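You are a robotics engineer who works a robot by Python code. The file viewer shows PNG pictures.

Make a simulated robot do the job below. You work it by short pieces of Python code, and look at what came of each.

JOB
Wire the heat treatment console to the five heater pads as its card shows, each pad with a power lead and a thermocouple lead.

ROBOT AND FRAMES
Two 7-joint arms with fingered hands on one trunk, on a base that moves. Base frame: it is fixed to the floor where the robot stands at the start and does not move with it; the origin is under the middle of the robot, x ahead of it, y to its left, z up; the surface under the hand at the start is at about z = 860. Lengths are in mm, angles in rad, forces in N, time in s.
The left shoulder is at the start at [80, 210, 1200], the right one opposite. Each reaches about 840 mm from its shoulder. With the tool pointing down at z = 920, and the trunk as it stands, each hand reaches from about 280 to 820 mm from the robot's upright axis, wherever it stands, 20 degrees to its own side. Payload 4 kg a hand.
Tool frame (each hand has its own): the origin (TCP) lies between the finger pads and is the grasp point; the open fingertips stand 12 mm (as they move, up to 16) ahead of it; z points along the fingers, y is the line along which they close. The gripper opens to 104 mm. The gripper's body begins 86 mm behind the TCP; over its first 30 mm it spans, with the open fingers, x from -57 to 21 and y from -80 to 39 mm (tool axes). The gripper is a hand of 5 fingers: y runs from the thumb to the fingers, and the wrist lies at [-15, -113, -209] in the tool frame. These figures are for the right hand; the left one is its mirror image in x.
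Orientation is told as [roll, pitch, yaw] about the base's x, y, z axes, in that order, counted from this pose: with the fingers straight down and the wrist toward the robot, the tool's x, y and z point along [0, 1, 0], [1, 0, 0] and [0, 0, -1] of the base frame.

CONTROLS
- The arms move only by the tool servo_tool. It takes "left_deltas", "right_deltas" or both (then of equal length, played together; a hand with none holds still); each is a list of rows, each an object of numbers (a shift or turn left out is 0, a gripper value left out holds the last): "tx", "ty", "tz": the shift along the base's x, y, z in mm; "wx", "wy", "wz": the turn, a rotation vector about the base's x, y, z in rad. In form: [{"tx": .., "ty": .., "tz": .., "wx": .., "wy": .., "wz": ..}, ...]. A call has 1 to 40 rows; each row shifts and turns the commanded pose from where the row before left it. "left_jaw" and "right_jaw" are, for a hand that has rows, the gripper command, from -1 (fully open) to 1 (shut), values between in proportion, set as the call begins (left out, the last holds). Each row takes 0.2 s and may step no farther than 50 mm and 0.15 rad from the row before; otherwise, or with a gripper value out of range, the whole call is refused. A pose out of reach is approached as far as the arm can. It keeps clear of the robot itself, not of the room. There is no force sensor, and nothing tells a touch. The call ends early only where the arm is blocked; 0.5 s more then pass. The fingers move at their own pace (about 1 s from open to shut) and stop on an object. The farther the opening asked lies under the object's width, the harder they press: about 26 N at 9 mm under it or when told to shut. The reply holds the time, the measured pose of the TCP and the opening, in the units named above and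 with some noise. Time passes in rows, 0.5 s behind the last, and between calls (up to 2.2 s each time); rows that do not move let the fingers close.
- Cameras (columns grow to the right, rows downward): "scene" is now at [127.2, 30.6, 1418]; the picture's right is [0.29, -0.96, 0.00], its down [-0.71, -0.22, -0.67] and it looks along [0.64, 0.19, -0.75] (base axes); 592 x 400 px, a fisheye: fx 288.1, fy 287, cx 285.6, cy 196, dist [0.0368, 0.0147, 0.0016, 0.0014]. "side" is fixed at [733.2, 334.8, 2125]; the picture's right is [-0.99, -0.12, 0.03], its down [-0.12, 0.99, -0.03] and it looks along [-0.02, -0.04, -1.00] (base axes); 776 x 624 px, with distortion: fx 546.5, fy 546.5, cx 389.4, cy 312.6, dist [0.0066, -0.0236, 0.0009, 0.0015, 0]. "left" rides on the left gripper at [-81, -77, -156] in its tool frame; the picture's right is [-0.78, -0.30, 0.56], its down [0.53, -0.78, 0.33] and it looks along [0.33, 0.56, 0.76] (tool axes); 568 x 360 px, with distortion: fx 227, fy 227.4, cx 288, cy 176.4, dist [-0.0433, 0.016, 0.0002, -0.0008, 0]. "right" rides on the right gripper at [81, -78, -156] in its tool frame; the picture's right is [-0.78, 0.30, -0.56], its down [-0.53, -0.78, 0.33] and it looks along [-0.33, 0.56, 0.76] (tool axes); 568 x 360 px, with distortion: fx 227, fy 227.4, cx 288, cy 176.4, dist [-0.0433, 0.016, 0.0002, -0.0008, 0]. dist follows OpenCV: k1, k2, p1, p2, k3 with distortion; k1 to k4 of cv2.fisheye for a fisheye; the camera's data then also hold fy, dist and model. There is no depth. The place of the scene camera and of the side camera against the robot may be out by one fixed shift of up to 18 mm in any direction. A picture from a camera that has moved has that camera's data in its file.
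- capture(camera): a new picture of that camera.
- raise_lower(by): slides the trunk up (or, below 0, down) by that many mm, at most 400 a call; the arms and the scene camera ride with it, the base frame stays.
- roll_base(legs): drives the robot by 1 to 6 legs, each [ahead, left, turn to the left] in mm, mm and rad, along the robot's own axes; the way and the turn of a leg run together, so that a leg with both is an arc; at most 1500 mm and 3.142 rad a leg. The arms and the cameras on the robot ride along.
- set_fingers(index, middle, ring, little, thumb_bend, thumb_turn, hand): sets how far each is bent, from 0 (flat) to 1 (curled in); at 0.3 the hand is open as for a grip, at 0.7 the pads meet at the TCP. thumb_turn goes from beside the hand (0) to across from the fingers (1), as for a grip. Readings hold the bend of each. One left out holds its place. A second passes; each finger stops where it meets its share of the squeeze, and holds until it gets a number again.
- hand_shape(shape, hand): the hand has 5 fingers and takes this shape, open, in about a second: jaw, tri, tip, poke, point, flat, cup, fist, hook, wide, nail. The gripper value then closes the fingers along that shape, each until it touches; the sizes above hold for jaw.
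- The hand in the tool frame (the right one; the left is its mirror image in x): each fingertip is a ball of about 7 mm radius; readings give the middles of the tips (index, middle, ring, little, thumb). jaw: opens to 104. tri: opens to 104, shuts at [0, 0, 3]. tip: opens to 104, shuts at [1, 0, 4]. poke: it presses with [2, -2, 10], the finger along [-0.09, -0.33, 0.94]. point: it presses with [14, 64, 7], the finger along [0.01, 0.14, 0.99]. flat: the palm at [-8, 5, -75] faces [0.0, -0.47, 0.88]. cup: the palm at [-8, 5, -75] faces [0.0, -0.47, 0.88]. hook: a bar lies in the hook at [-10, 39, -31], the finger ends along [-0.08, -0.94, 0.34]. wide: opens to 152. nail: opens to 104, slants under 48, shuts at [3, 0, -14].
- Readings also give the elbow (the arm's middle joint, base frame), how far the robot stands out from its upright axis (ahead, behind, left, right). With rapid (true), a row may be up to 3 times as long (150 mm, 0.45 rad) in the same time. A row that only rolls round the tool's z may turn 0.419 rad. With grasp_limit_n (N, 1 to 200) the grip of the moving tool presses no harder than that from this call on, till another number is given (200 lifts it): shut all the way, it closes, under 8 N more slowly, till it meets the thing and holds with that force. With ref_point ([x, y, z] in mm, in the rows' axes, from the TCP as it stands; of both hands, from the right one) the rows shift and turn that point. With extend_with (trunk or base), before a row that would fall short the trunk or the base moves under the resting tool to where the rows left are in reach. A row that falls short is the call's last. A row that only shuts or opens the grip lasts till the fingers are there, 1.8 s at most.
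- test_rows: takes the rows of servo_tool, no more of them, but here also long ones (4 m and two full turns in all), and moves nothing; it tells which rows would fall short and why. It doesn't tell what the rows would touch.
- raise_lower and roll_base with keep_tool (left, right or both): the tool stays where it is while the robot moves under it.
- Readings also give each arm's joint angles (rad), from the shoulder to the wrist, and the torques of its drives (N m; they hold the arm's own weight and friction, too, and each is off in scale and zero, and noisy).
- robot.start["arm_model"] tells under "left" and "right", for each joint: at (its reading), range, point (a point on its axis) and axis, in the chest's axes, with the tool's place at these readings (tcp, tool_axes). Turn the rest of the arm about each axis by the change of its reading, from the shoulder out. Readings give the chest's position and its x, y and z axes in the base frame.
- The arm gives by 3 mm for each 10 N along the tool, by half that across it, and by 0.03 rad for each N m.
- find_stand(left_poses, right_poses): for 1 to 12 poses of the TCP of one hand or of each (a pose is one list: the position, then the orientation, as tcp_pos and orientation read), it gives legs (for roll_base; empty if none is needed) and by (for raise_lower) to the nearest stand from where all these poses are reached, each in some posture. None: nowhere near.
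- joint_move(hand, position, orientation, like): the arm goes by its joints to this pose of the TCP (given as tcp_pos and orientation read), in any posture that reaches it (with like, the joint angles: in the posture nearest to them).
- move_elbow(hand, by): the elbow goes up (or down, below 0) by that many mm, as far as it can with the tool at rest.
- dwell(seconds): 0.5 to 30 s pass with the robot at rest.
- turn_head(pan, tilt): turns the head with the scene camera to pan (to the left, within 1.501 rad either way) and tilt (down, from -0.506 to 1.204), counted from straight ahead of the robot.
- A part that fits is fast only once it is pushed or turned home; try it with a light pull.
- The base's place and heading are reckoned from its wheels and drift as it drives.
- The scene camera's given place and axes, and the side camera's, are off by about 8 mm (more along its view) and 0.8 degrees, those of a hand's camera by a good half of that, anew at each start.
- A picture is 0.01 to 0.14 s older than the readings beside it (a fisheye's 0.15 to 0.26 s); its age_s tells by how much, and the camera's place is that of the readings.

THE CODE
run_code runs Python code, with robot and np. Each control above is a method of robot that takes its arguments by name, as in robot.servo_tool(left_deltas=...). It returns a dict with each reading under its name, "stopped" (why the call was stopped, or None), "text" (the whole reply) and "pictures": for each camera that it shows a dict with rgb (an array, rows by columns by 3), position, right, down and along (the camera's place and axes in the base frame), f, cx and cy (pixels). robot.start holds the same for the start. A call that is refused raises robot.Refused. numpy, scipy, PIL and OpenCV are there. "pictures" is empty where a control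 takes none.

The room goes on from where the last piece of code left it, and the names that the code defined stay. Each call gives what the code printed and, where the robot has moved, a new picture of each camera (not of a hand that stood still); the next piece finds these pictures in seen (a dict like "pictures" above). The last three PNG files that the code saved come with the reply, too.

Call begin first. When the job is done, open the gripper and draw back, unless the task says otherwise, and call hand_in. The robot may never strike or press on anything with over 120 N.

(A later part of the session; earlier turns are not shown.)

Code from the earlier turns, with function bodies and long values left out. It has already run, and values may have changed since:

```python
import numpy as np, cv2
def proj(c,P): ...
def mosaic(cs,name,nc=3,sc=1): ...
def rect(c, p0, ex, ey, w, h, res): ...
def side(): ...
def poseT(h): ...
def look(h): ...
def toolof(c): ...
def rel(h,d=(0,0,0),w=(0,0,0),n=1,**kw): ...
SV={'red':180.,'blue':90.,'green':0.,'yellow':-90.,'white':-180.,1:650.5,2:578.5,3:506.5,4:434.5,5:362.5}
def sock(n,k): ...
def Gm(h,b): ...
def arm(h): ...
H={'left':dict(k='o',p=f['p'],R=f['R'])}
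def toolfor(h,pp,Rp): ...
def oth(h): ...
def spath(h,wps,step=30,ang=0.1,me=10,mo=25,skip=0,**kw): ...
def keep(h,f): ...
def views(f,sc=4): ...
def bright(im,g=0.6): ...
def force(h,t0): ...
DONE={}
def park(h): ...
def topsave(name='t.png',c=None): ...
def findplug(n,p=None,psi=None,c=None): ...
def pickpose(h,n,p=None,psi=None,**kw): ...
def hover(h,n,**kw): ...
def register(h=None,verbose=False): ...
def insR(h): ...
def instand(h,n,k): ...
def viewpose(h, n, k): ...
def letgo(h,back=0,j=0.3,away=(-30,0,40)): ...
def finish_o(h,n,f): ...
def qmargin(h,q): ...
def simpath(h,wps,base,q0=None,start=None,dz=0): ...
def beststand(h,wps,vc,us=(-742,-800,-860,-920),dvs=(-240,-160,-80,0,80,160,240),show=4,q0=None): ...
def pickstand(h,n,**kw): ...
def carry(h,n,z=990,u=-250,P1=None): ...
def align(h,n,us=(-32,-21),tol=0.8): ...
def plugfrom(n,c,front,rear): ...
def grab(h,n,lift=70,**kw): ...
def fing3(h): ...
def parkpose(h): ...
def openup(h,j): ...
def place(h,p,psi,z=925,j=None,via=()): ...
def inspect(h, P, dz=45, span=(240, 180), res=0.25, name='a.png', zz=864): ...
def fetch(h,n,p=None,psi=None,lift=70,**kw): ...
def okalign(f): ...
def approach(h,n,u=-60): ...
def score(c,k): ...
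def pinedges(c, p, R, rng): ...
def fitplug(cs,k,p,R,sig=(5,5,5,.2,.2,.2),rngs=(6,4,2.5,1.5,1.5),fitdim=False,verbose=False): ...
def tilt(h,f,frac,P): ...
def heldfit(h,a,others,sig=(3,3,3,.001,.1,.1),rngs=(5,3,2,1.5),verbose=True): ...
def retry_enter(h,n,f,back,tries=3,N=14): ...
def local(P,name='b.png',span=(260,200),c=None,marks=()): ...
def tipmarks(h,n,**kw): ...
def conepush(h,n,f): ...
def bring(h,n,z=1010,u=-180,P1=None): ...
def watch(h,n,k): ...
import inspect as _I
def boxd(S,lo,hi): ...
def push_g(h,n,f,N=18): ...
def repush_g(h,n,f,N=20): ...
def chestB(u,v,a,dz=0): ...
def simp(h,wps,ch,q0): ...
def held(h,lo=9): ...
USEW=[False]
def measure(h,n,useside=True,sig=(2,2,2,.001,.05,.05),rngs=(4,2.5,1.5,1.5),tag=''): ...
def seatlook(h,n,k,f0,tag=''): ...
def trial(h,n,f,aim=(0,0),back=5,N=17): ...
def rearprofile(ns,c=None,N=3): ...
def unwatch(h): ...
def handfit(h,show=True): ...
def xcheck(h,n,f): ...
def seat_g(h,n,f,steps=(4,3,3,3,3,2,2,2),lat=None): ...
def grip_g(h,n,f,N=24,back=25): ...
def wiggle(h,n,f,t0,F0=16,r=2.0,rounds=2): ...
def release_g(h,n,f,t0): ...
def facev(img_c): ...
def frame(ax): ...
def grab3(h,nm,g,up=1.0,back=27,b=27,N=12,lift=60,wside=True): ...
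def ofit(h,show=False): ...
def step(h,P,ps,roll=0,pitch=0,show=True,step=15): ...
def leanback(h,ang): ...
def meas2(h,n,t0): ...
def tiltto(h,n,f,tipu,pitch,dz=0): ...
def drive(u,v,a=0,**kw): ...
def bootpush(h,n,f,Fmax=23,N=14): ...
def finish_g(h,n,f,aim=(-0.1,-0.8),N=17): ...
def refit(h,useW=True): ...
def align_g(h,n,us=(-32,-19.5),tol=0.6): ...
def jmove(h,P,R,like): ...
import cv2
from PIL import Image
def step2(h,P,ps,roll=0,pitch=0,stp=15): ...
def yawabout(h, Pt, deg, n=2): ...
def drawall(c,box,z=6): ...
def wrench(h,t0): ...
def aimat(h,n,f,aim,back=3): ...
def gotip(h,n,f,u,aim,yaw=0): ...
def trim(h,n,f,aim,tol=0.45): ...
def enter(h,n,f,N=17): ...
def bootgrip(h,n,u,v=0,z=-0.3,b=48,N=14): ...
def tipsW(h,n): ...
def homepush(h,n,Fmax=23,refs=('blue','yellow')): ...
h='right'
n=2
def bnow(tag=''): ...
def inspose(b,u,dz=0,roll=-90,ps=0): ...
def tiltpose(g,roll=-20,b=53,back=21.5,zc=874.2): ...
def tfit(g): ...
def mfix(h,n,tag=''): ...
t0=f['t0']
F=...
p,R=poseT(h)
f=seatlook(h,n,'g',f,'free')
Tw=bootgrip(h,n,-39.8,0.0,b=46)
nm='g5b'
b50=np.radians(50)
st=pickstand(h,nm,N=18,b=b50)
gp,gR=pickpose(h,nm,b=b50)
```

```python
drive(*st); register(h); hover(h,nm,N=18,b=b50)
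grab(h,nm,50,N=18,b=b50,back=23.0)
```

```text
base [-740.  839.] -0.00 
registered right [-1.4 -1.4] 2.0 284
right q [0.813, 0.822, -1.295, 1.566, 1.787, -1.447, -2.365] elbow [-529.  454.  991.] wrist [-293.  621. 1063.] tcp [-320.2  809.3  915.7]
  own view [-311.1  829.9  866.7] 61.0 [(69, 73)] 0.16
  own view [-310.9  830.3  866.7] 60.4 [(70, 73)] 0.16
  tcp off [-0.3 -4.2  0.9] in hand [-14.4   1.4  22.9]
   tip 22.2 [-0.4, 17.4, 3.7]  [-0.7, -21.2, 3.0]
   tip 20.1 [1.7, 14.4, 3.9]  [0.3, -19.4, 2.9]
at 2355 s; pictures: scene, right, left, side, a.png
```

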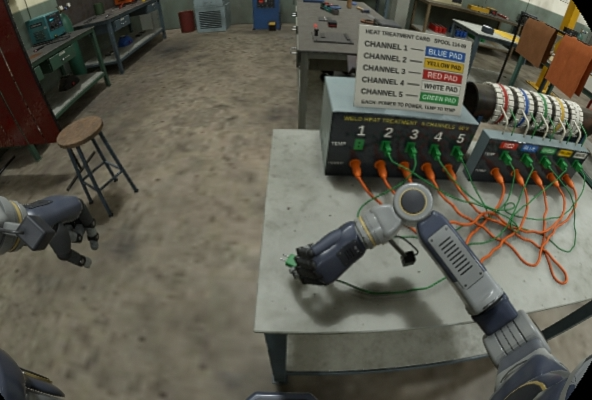

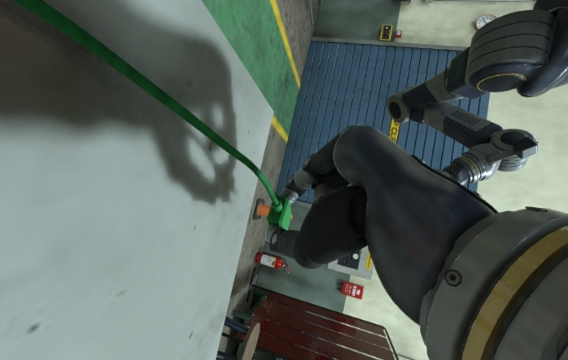

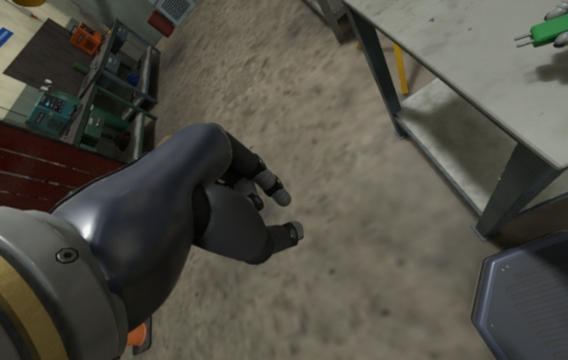

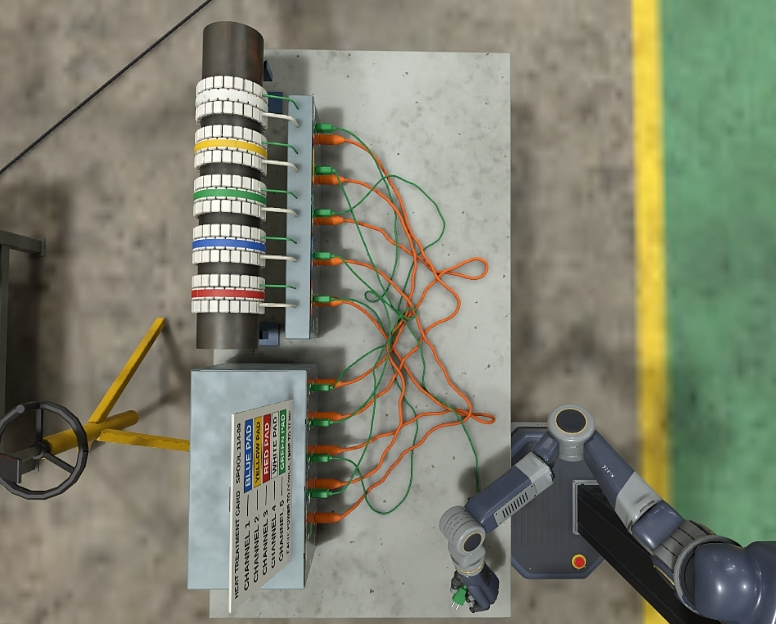

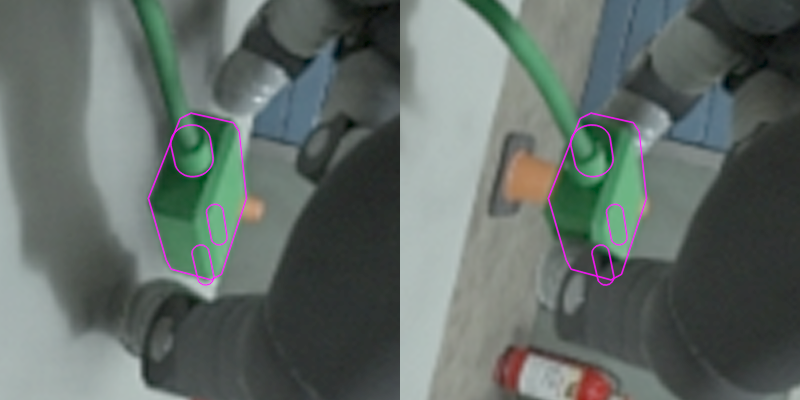

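```python
n=1
H[h]['p']=np.array([-14.0,-1.5,22.3]); H[h]['R']=Gm(h,np.radians(48))
rel(h,[0,0,30],n=2,grasp_limit_n=22)
step2(h,(-250,760,1000),35,roll=-40,stp=25)
step2(h,(-190,690,1010),10,roll=-80,stp=25)
drive(-742,945,keep_tool=h); register(h); held(h)
step2(h,(-130,SV[n],1000),0,roll=-90,stp=25)
spath(h,[toolfor(h,sock(n,'g')+[-62,0,-2],insR(h))],20,0.08); arm(h)
watch(oth(h),n,'g'); g=refit(h); print('b %.1f'%np.degrees(np.arctan2(H[h]['R'][2,0],-H[h]['R'][0,0])))
```

```text
base [-743.  944.] -0.00 
registered right [ 1.8 -0.8] 0.0 283
right q [0.515, 1.372, -1.735, 1.342, 0.468, -1.464, -1.396] elbow [-413.  573. 1141.] wrist [-239.  806. 1084.] tcp [-89.  655.8 971.2]
352 65 19 [-13.1  -0.9  20.3] [-0.64  0.02  0.77] [ 1.   -0.03 -0.02] [(50, 72), (30, 34), (50, 59)] 0.22
352 45 19 [-13.8  -1.2  19.7] [-0.68  0.01  0.74] [ 1.    0.02 -0.01] [(51, 73), (30, 35), (51, 60)] 0.22
346 55 19 [-13.5  -1.1  20. ] [-0.66  0.02  0.75] [ 1.   -0.   -0.01] [(51, 73), (28, 34), (51, 60)] 0.23
342 45 12 [-13.7  -1.1  19.6] [-0.68  0.02  0.74] [ 1.    0.02 -0.01] [(52, 73), (30, 35), (51, 60)] 0.24
tips in plug [array([-20.9,  16.4,   0.6]), array([-21.8, -17.7,   2.5])]
b 50.0
at 2374 s; pictures: scene, right, left, side, a.png
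```

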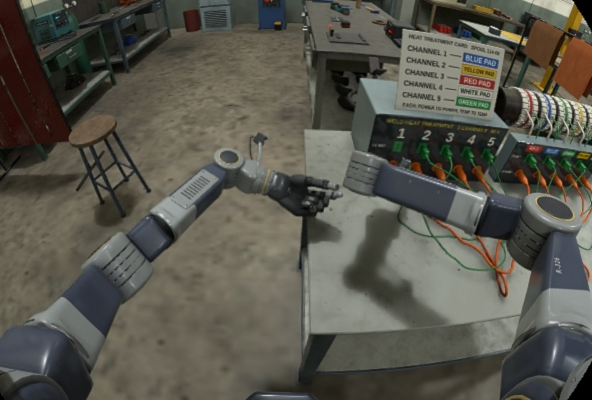

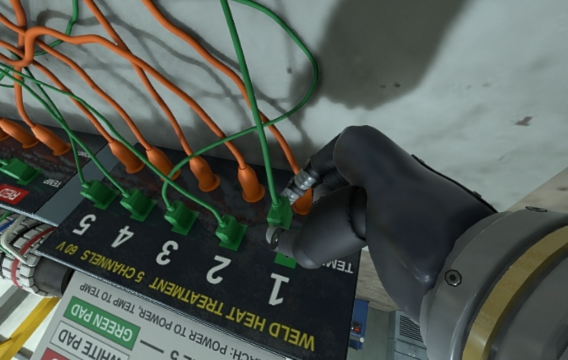

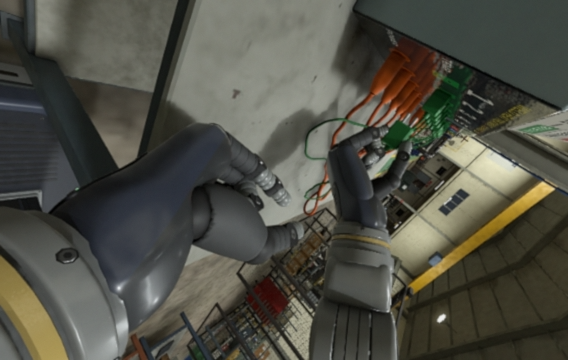

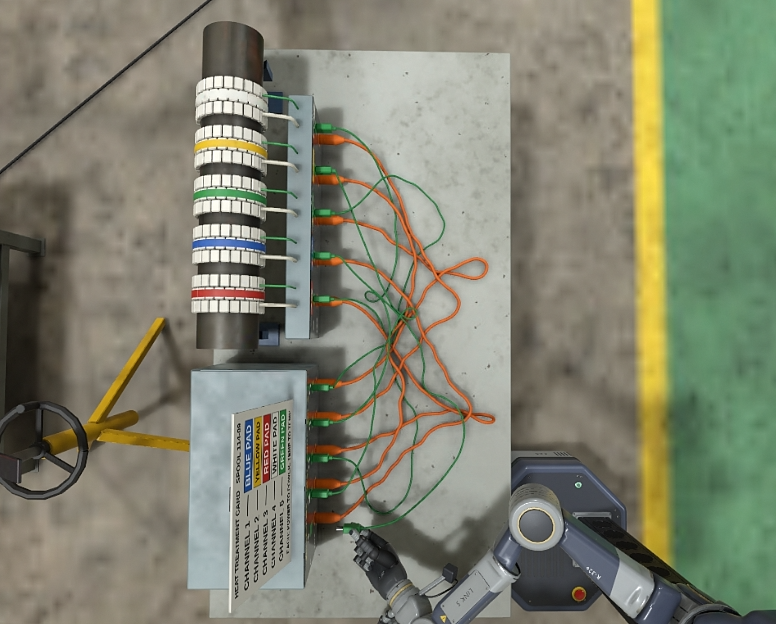

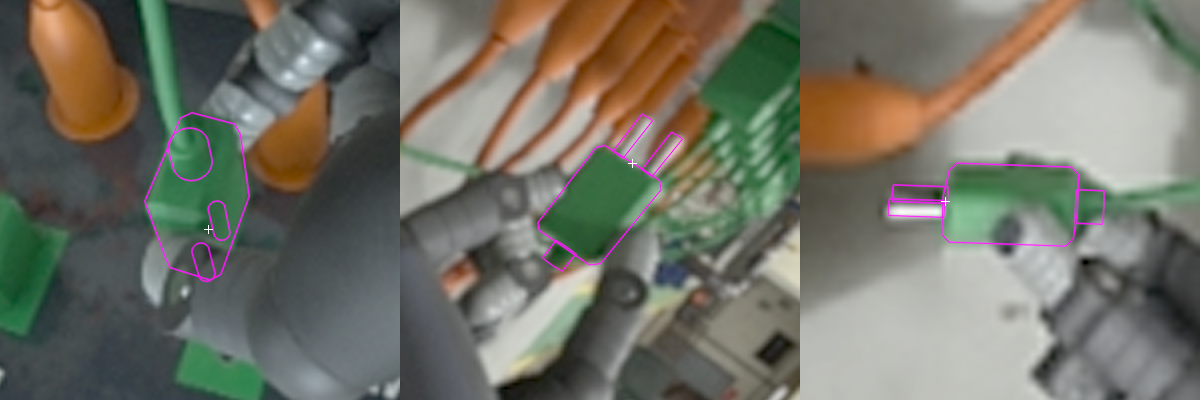

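```python
USEW[0]=True
for i in range(2): f=measure(h,n); keep(h,f)
USEW[0]=False
gotip(h,n,f,-34,(-0.3,-0.5),0); f=mfix(h,n)
gotip(h,n,f,-20,(-0.3,-0.5),0); f=mfix(h,n)
f=trim(h,n,f,(-0.3,-0.3),0.55)
mosaic([bright(i) for i in views(f)],'a.png',3); xcheck(h,n,f)
```

```text
face [-65.9   0.5  -2.3] tip [-50.9   0.5  -2.5] ang [-0.4  0.8  0.2] in hand [-13.6  -1.1  19.8] [-0.667  0.019  0.745] tcp [-89.7 654.  971.1] [(52, 73), (51, 60), (28, 34)] 0.24 w 18.7
 face [-65.9   0.6  -2.3] tip [-50.9   0.8  -2.5] ang [-0.8  0.8  0.8] in hand [-13.7  -1.1  19.8] [-0.674  0.018  0.739] tcp [-89.9 654.  971.2] [(52, 73), (51, 60), (29, 35)] 0.22 w 18.7
 face [-32.9  -0.2  -0.6] tip [-17.9  -0.2  -0.7] ang [-0.3  0.4 -0. ] in hand [-13.3  -1.1  19.4] [-0.672  0.02   0.741] tcp [-56.2 653.5 972.7] [(47, 73), (47, 73), (29, 35)] 0.18 w 18.7
      rigid tip [-17.4  -0.2  -0.7] b 47.8 -> 47.7
panelfit: nothing
 face [-21.3  -1.4   0.7] tip [-6.3 -1.5  0.7] ang [-0.2 -0.  -0.5] in hand [-13.2  -1.1  19.3] [-0.672  0.021  0.741] tcp [-44.4 652.5 973.8] [(43, 73), (43, 73), (31, 35)] 0.17 w 18.7
      rigid tip [-5.6 -1.6  0.7] b 47.8 -> 47.8
 face [-21.1   0.2  -0.8] tip [-6.1  0.1 -0.8] ang [-0.2 -0.1 -0.5] in hand [-13.2  -1.   19.4] [-0.671  0.02   0.741] tcp [-44.3 654.2 972.5] [(44, 73), (44, 73), (29, 35)] 0.17 w 18.7
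      rigid tip [-5.5  0.1 -0.6] b 47.9 -> 47.8
panelfit: nothing
 face [-21.1   0.4  -0.8] tip [-6.1  0.3 -0.8] ang [-0.2 -0.1 -0.3] in hand [-13.3  -0.9  19.5] [-0.674  0.021  0.739] tcp [-44.5 654.3 972.5] [(43, 73), (43, 73), (30, 35)] 0.16 w 18.7
      rigid tip [-5.6  0.3 -0.6] b 47.6 -> 47.7
panelfit: nothing
 face [-20.4  -0.1   0.2] tip [-5.4 -0.3  0.2] ang [-0.2 -0.  -0.7] in hand [-13.2  -1.1  19.4] [-0.67   0.02   0.742] tcp [-43.6 653.8 973.3] [(43, 73), (43, 73), (29, 35)] 0.18 w 18.7
      rigid tip [-4.7 -0.3  0.2] b 47.9 -> 47.9
None
own+side [-20.9  -0.1  -0.2] [-5.9 -0.2 -0.5] [-1.7  1.2 -0.6] [(44, 73), (29, 35)] 0.14
own+watch [-21.5   0.6   1.6] [-6.5  0.6  1.9] [-1.4 -1.2 -0.1] [(42, 74), (36, 66)] 0.19
watch+side [-21.1  -0.5   1.4] [-6.1  0.1  1.2] [0.6 0.9 2.2] [(36, 66), (31, 35)] 0.15
all [-21.3  -0.    1.1] [-6.3 -0.3  1.4] [-0.9 -0.9 -1.1] [(43, 74), (35, 66), (29, 35)] 0.24
at 2378 s; pictures: scene, right, side, a.png
```

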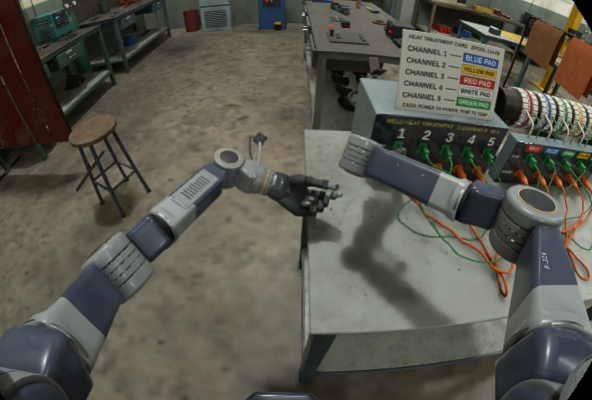

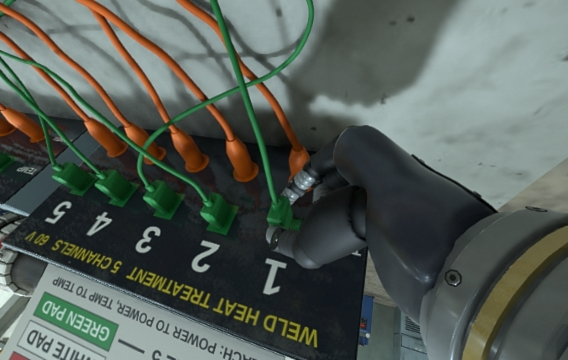

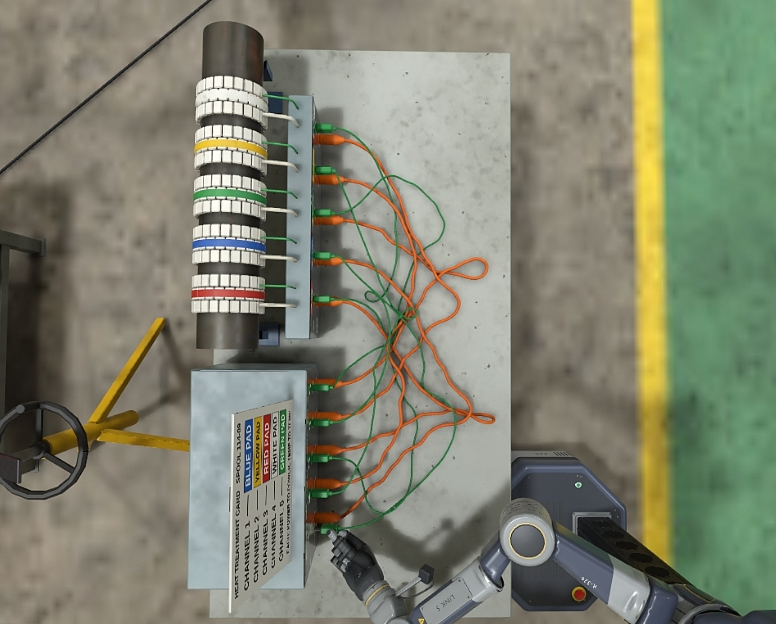

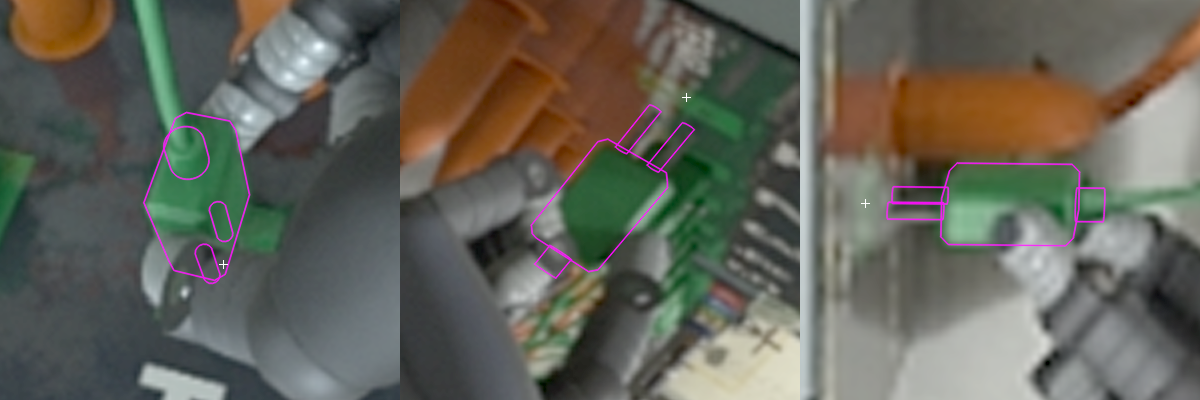

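```python
rel(h,[0,0,-0.4]); f=mfix(h,n); f=enter(h,n,f,N=22)
print(f['ok'])
if f['ok']:
    t0=f['t0']; F=f['F']
    for i in range(5):
        if F[0]>13.5 or toolof(f['cams'][0])[0][0]>-20: break
        rel(h,[2.5,-np.clip(F[1]*0.3,-1,1),-np.clip(F[2]*0.3,-1,1)],n=3); F=force(h,t0); f=seatlook(h,n,'g',f); print('  F',F.round(1))
    rel(h,[-max(0,F[0]/2.5),0,0],n=2); openup(h,0.3); p,R=poseT(h); rel(h,-R[:,2]*35+[-12,0,4],n=4)
    f=seatlook(h,n,'g',f,'free')
    mosaic([bright(i) for i in views(f)],'a.png',3); rearprofile([n,2,3])
```

```text
panelfit: nothing
 face [-20.6  -0.2   0.2] tip [-5.6 -0.3  0.2] ang [-0.3 -0.1 -0.4] in hand [-13.2  -1.1  19.2] [-0.673  0.02   0.739] tcp [-43.7 653.7 973.3] [(44, 73), (44, 73), (29, 35)] 0.16 w 18.7
      rigid tip [-4.8 -0.4  0.2] b 47.7 -> 47.8
 face [-15.1  -0.6   0.6] tip [-0.1 -0.7  0.4] ang [-0.2  0.5 -0.6] in hand [-12.6  -1.4  18.9] [-0.67   0.03   0.742] tcp [-37.5 653.5 973.4] [(42, 73), (42, 73), (29, 35)] 0.15 w 18.8
  F [ 0.8  0.3 -0.8]
panelfit: nothing
 face [-12.1  -0.2   0.1] tip [ 2.9 -0.2 -0.1] ang [-0.4  0.8 -0.1] in hand [-12.7  -1.4  18.7] [-0.677  0.034  0.736] tcp [-34.4 653.7 973. ] [(41, 73), (41, 73), (29, 35)] 0.13 w 18.7
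  F [ 2.4 -0.2  0.9]
 face [-10.5  -1.1   0. ] tip [ 4.5 -1.  -0.4] ang [-0.3  1.6  0.2] in hand [-11.8  -1.   17.8] [-0.681  0.05   0.731] tcp [-31.5 652.8 973.3] [(41, 73), (41, 73), (28, 35)] 0.22 w 19.6
  F [ 3.3 -0.1  0.4]
 face [-8.  -1.  -0.3] tip [ 6.9 -0.9 -0.8] ang [-0.1  2.   0.4] in hand [-12.1  -0.8  18. ] [-0.683  0.056  0.728] tcp [-29.4 652.9 973.1] [(43, 73), (43, 73), (24, 35)] 0.21 w 18.9
  F [2.6 0.7 1.2]
True
panelfit: nothing
 face [-7.3 -0.3 -0.6] axis [ 0.5 -3.3] tcp [-27.7 653.5 973.1] [(46, 73), (24, 35)] 0.13 w 18.9
  F [5.6 0.1 0.9]
panelfit: nothing
 face [-6.5 -0.2 -1.2] axis [ 0.5 -4. ] tcp [-26.9 653.7 973. ] [(49, 73), (24, 35)] 0.15 w 18.9
  F [10.  -0.3 -0.4]
panelfit: nothing
 face [-3.9  0.  -1.5] axis [-0.1 -4. ] tcp [-23.8 654.3 972.4] [(53, 73), (23, 35)] 0.14 w 19.0
  F [8.9 0.5 0.6]
panelfit: nothing
 face [-2.  -0.1 -1.7] axis [ 0.3 -4.5] tcp [-22.  654.1 972.7] [(52, 73), (24, 35)] 0.15 w 19.0
  F [8.8 0.1 0.7]
 face [-1.6 -0.3 -1.8] axis [-0.1 -4.6] tcp [-21.1 654.4 972.8] [(53, 73), (23, 35)] 0.15 w 19.2
  F [12.7 -1.  -1.1]
panelfit: nothing
free face [-0.4 -0.  -0.7] axis [ 0.3 -1.4] tcp [-59.2 676.7 976.4] [(33, 62), (26, 69), (27, 35)] 0.11 w 38.6
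at 2391 s; pictures: scene, right, side, a.png, b.png
```

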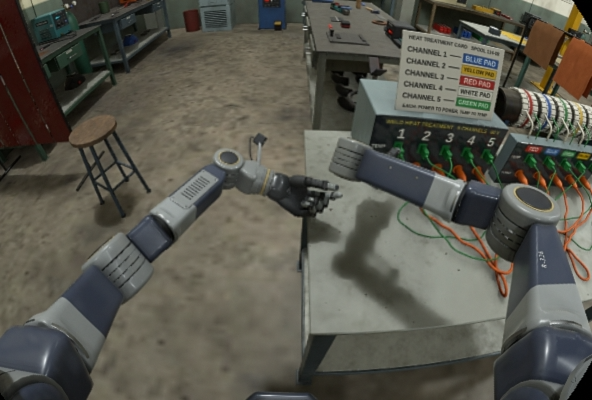

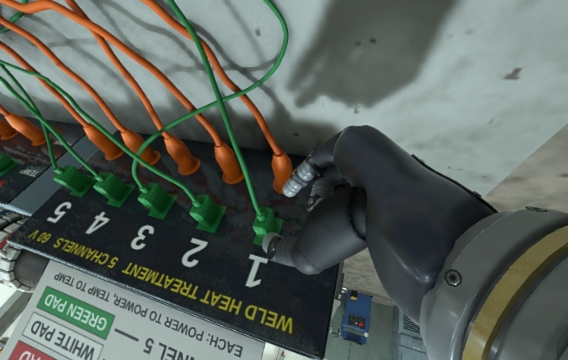

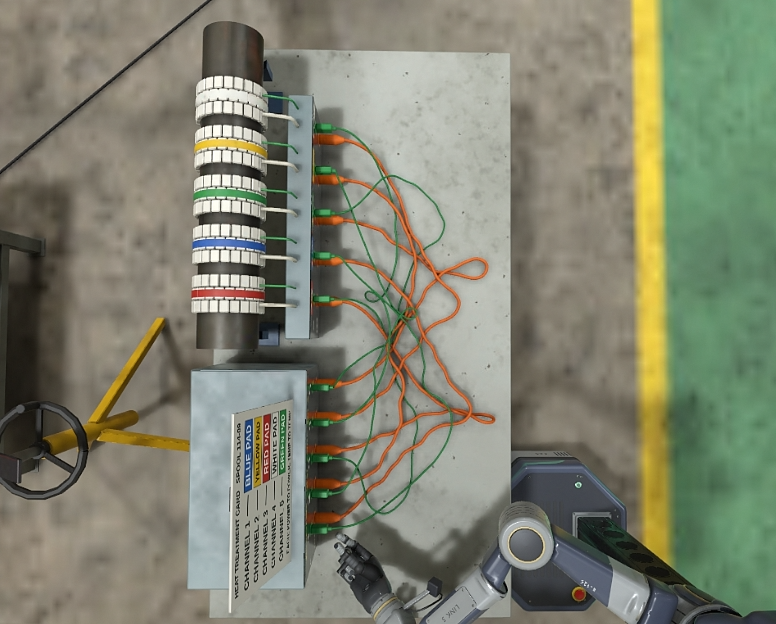

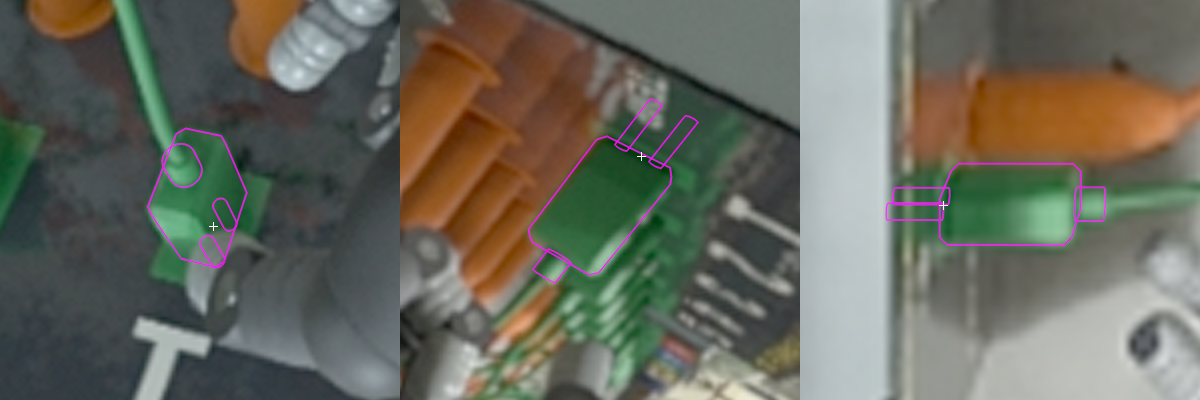

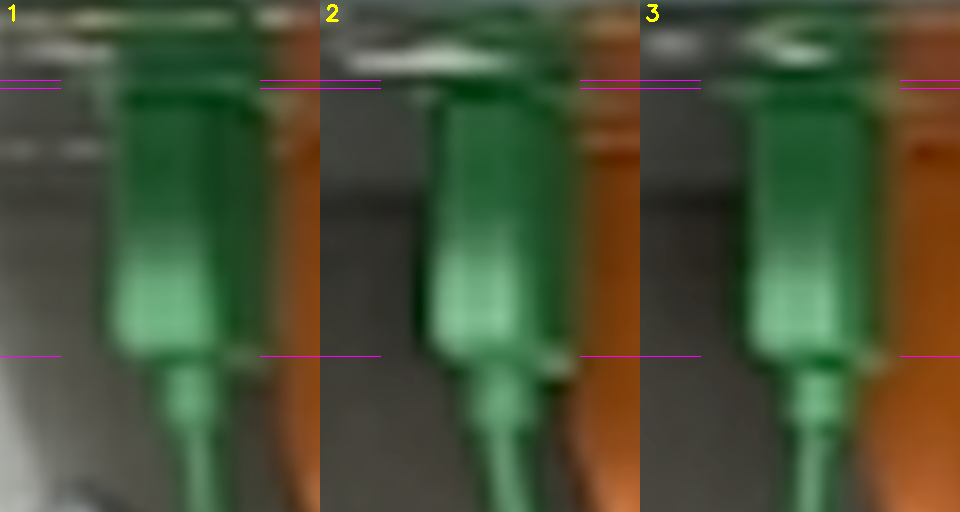

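```python
Tw=bootgrip(h,n,-39.8,0.0,b=46)
if np.abs(Tw[:,2]).min()>6:
    homepush(h,n,refs=(2,3)); DONE[(n,'g')]='g5b'
    unwatch('left'); park('right'); topsave()
else: print('uneven')
```

```text
tip 4.2 [1.4, 8.1, 4.6]  [0.2, -13.4, 3.1]
  tips [[-41.1, -2.5, -10.2], [-41.4, -0.5, 11.3]]
  F [7.6 0.1 0. ]  tips [[-40.6, -2.5, -9.6], [-41.2, -1.3, 10.1]]
  F [12.6 -0.  -1.5]  tips [[-39.5, -1.5, -10.4], [-40.7, -0.4, 10.5]]
  F [17.6  0.1  1.3]  tips [[-39.2, -1.2, -10.3], [-40.4, -0.2, 10.6]]
  F [27.8 -0.7 -2. ]  tips [[-39.3, -2.0, -10.3], [-40.7, -0.3, 10.3]]
  pull -4.1  tips [[-40.2, -1.3, -11.1], [-41.4, -0.1, 10.6]]
unwatch (np.float64(50.759507994676575), np.float64(40.69944861738969))
at 2417 s; pictures: scene, right, left, side, a.png, b.png, t.png
```

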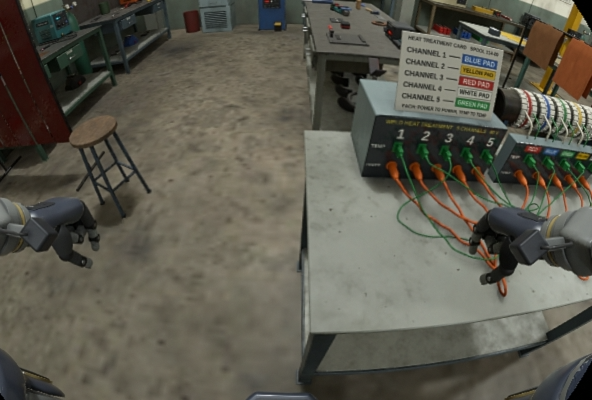

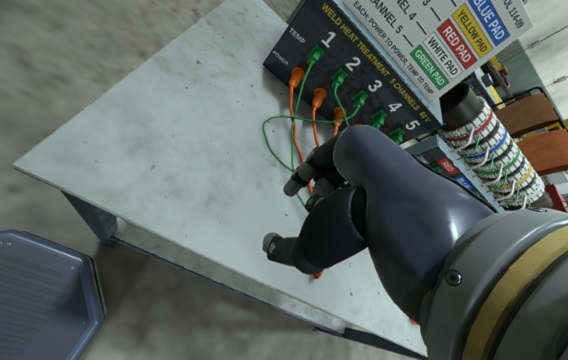

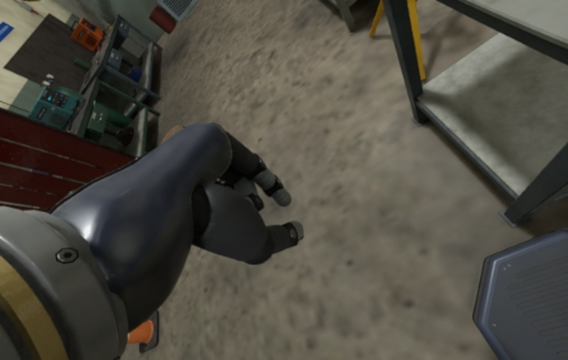

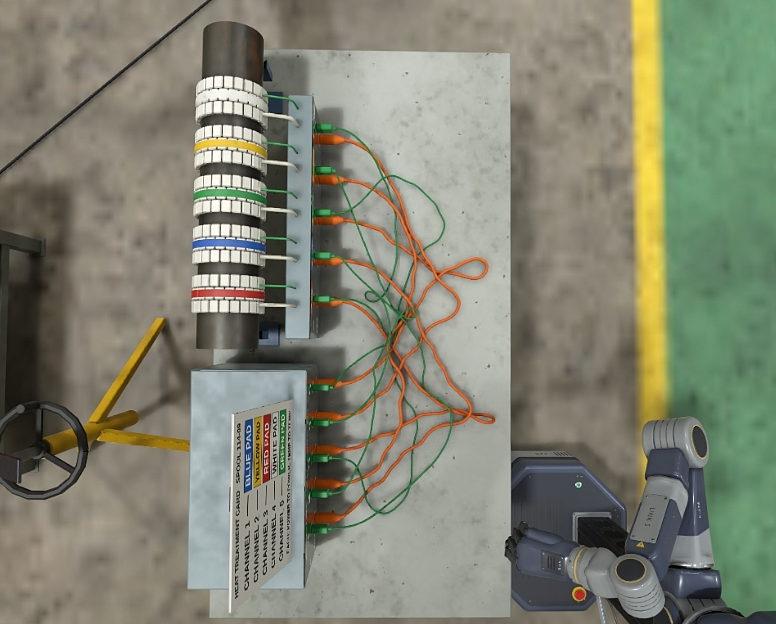

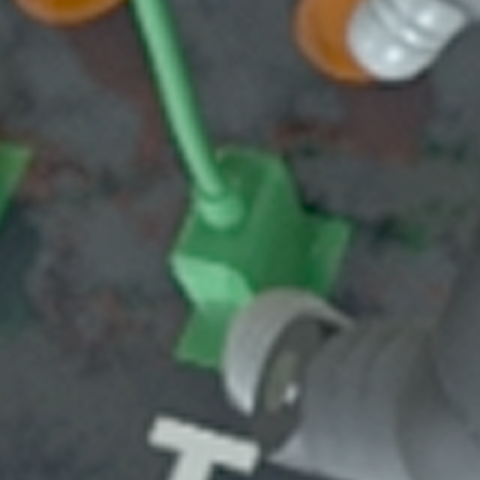

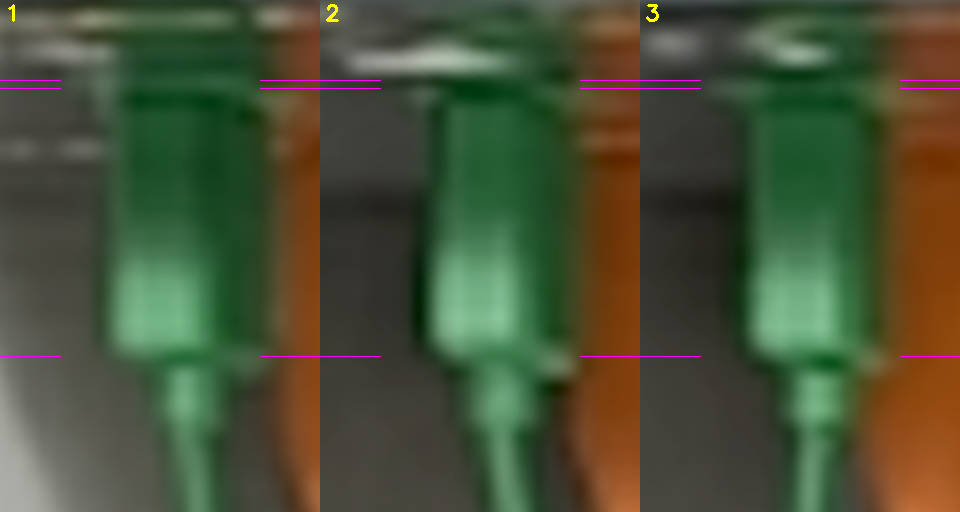

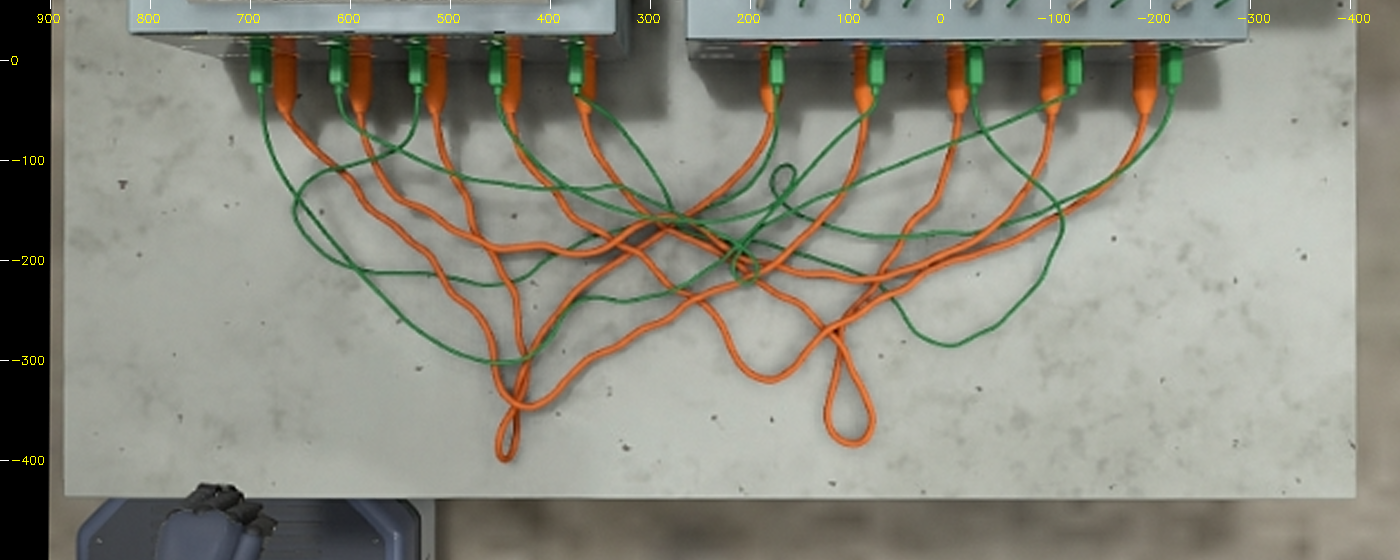

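```python
print(sorted((str(k[0]),k[1],v) for k,v in DONE.items()))
import types
names=[k for k,v in globals().items() if isinstance(v,types.FunctionType)]
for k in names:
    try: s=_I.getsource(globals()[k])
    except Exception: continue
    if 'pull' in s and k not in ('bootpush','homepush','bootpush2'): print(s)
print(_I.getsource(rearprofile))
cs=[side() for i in range(4)]; c=dict(cs[0]); c['rgb']=np.mean([x['rgb'].astype(float) for x in cs],0).astype(np.uint8)
def strip(k,ns,L,span):
    ims=[]
    for s in ns:
        P=sock(s,k)+[-span/2+12,0,12 if k=='g' else 0]
        im=rect(c,P,np.array([0,-1.,0]),np.array([-1.,0,0]),36,span,0.25)[0].copy()
        for uu in (0,L):
            y=int((12+uu)/0.25); cv2.line(im,(0,y),(22,y),(255,0,255),1); cv2.line(im,(122,y),(143,y),(255,0,255),1)
        im=bright(im).copy(); cv2.putText(im,str(s),(2,14),0,0.5,(255,255,0),1); ims.append(im)
    return np.hstack(ims)
alln=[1,2,3,4,5,'red','blue','green','yellow','white']
Image.fromarray(np.vstack([strip('g',alln,34,70),strip('o',alln,56,90)])).save('a.png')
```

```text
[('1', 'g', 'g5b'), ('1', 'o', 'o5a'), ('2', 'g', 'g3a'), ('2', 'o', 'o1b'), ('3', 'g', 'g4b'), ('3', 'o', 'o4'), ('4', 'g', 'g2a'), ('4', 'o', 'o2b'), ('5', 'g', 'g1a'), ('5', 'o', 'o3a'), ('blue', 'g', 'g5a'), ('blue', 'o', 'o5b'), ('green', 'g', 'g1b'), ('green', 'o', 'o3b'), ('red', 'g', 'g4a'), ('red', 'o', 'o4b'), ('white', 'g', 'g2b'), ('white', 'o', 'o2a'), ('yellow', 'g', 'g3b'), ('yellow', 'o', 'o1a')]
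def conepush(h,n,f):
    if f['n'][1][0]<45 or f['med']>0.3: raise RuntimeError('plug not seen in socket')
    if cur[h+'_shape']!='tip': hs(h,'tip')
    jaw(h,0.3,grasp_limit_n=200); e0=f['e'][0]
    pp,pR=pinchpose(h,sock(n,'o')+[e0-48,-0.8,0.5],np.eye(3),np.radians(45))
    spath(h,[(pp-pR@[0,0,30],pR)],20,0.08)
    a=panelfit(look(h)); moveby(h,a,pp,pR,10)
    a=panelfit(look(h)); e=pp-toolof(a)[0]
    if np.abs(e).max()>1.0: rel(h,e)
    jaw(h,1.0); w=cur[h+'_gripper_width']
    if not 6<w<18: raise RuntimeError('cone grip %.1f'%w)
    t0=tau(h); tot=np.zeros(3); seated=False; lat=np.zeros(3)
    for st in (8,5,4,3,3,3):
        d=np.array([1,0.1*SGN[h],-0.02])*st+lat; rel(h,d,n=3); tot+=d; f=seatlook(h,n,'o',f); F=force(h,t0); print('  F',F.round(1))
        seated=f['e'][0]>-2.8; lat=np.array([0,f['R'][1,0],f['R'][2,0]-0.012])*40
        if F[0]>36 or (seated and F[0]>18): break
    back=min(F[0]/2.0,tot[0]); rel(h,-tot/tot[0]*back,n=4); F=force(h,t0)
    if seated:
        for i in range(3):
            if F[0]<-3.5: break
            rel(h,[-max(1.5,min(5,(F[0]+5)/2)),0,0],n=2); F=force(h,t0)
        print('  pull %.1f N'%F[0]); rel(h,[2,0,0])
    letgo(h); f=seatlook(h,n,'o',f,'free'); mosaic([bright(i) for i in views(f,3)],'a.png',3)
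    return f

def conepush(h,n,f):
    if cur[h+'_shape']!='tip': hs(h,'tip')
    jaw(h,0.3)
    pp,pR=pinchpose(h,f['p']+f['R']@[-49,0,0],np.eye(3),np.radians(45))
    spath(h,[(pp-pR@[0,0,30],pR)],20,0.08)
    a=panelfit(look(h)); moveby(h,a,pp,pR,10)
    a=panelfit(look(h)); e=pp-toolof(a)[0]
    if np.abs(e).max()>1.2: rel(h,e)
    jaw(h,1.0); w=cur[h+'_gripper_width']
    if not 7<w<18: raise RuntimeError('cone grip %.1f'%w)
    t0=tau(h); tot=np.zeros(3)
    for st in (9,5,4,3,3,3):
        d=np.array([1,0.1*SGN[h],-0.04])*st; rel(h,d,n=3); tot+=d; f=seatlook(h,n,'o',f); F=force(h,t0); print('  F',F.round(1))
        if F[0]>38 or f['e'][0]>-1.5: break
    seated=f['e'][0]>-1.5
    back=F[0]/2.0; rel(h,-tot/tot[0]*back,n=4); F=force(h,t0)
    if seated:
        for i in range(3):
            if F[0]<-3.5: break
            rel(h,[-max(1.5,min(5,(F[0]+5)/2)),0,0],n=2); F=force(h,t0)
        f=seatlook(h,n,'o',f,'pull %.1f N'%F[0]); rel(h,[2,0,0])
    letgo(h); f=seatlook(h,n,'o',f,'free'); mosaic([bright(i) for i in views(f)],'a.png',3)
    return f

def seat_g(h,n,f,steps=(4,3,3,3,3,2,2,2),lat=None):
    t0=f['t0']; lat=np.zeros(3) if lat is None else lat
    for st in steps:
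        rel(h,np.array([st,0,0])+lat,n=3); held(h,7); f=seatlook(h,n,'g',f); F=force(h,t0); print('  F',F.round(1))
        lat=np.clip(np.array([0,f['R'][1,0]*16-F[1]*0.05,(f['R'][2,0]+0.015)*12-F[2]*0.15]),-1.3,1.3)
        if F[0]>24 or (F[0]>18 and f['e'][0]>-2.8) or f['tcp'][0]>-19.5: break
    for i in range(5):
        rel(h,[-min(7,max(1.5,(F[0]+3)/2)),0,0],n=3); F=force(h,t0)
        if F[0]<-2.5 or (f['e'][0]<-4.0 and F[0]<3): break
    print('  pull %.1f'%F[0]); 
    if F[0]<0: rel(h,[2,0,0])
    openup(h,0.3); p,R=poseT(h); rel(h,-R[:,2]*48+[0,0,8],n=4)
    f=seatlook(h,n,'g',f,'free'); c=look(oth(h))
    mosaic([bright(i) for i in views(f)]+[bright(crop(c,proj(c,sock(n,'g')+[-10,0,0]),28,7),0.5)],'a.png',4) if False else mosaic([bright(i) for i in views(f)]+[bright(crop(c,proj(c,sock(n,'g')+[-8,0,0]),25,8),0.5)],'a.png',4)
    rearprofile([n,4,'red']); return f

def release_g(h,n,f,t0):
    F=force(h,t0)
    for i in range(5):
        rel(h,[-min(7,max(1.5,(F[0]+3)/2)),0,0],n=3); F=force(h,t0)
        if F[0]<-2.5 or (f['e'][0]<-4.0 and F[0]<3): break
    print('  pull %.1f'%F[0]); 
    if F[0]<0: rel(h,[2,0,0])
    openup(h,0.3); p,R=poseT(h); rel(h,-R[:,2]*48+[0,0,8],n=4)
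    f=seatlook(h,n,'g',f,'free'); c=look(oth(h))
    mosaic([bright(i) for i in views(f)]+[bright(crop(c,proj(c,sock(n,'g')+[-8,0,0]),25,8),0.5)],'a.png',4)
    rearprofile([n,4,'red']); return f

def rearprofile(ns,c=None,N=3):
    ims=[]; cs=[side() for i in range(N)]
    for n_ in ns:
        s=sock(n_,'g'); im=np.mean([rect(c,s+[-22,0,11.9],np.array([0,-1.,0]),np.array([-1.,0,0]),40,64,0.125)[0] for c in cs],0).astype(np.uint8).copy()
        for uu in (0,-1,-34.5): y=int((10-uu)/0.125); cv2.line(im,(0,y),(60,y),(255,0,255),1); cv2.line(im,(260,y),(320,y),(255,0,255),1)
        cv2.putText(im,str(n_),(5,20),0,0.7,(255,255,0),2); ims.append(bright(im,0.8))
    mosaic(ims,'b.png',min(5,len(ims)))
at 2417 s; pictures: a.png
```

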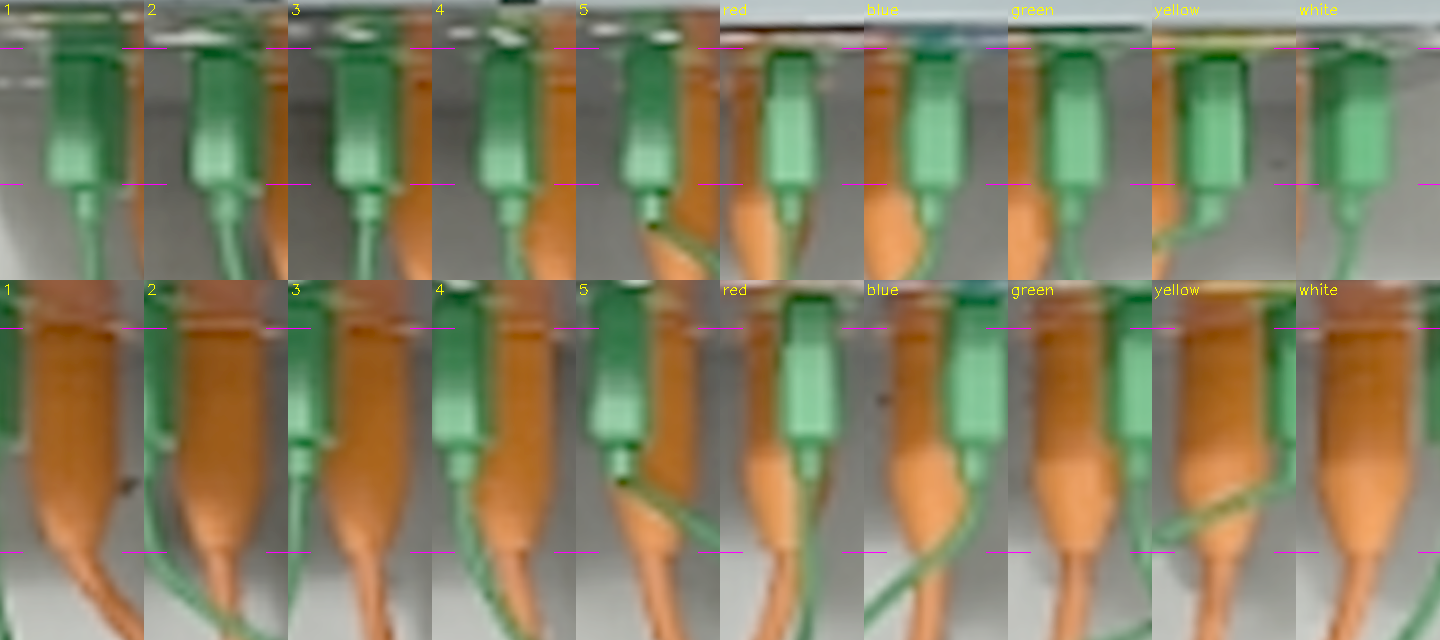

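```python
drive(-742,430); register('right')
p,R=poseT('right'); print(p.round())
c=look('right'); print(c['position'].round(), proj(c,np.array([-175,250,880.])))
spath('right',[(p+[170,20,20],R)],25,0.1)
c=look('right'); print(c['position'].round(), proj(c,np.array([-175,250,880.])))
im=rect(c,np.array([-190,250,880.]),np.array([0,-1.,0]),np.array([-1.,0,0]),480,300,0.35)[0]
Image.fromarray(bright(im)).save('a.png')
cs=[side() for i in range(4)]; c2=dict(cs[0]); c2['rgb']=np.mean([x['rgb'].astype(float) for x in cs],0).astype(np.uint8)
r=robot.capture(camera='scene'); rgb=r['pictures']['scene']['rgb']
Image.fromarray(cv2.resize(rgb[20:300,150:520],None,fx=4,fy=4,interpolation=cv2.INTER_CUBIC)).save('b.png')
```

```text
base [-742.  427.] 0.01 
registered right [0.3 6.4] 7.4 196
[-409.  135. 1069.]
[-490.  213. 1227.] [221.357  95.928]
[-319.  231. 1245.] [176.161 173.511]
at 2422 s; pictures: scene, right, left, side, a.png, b.png
```

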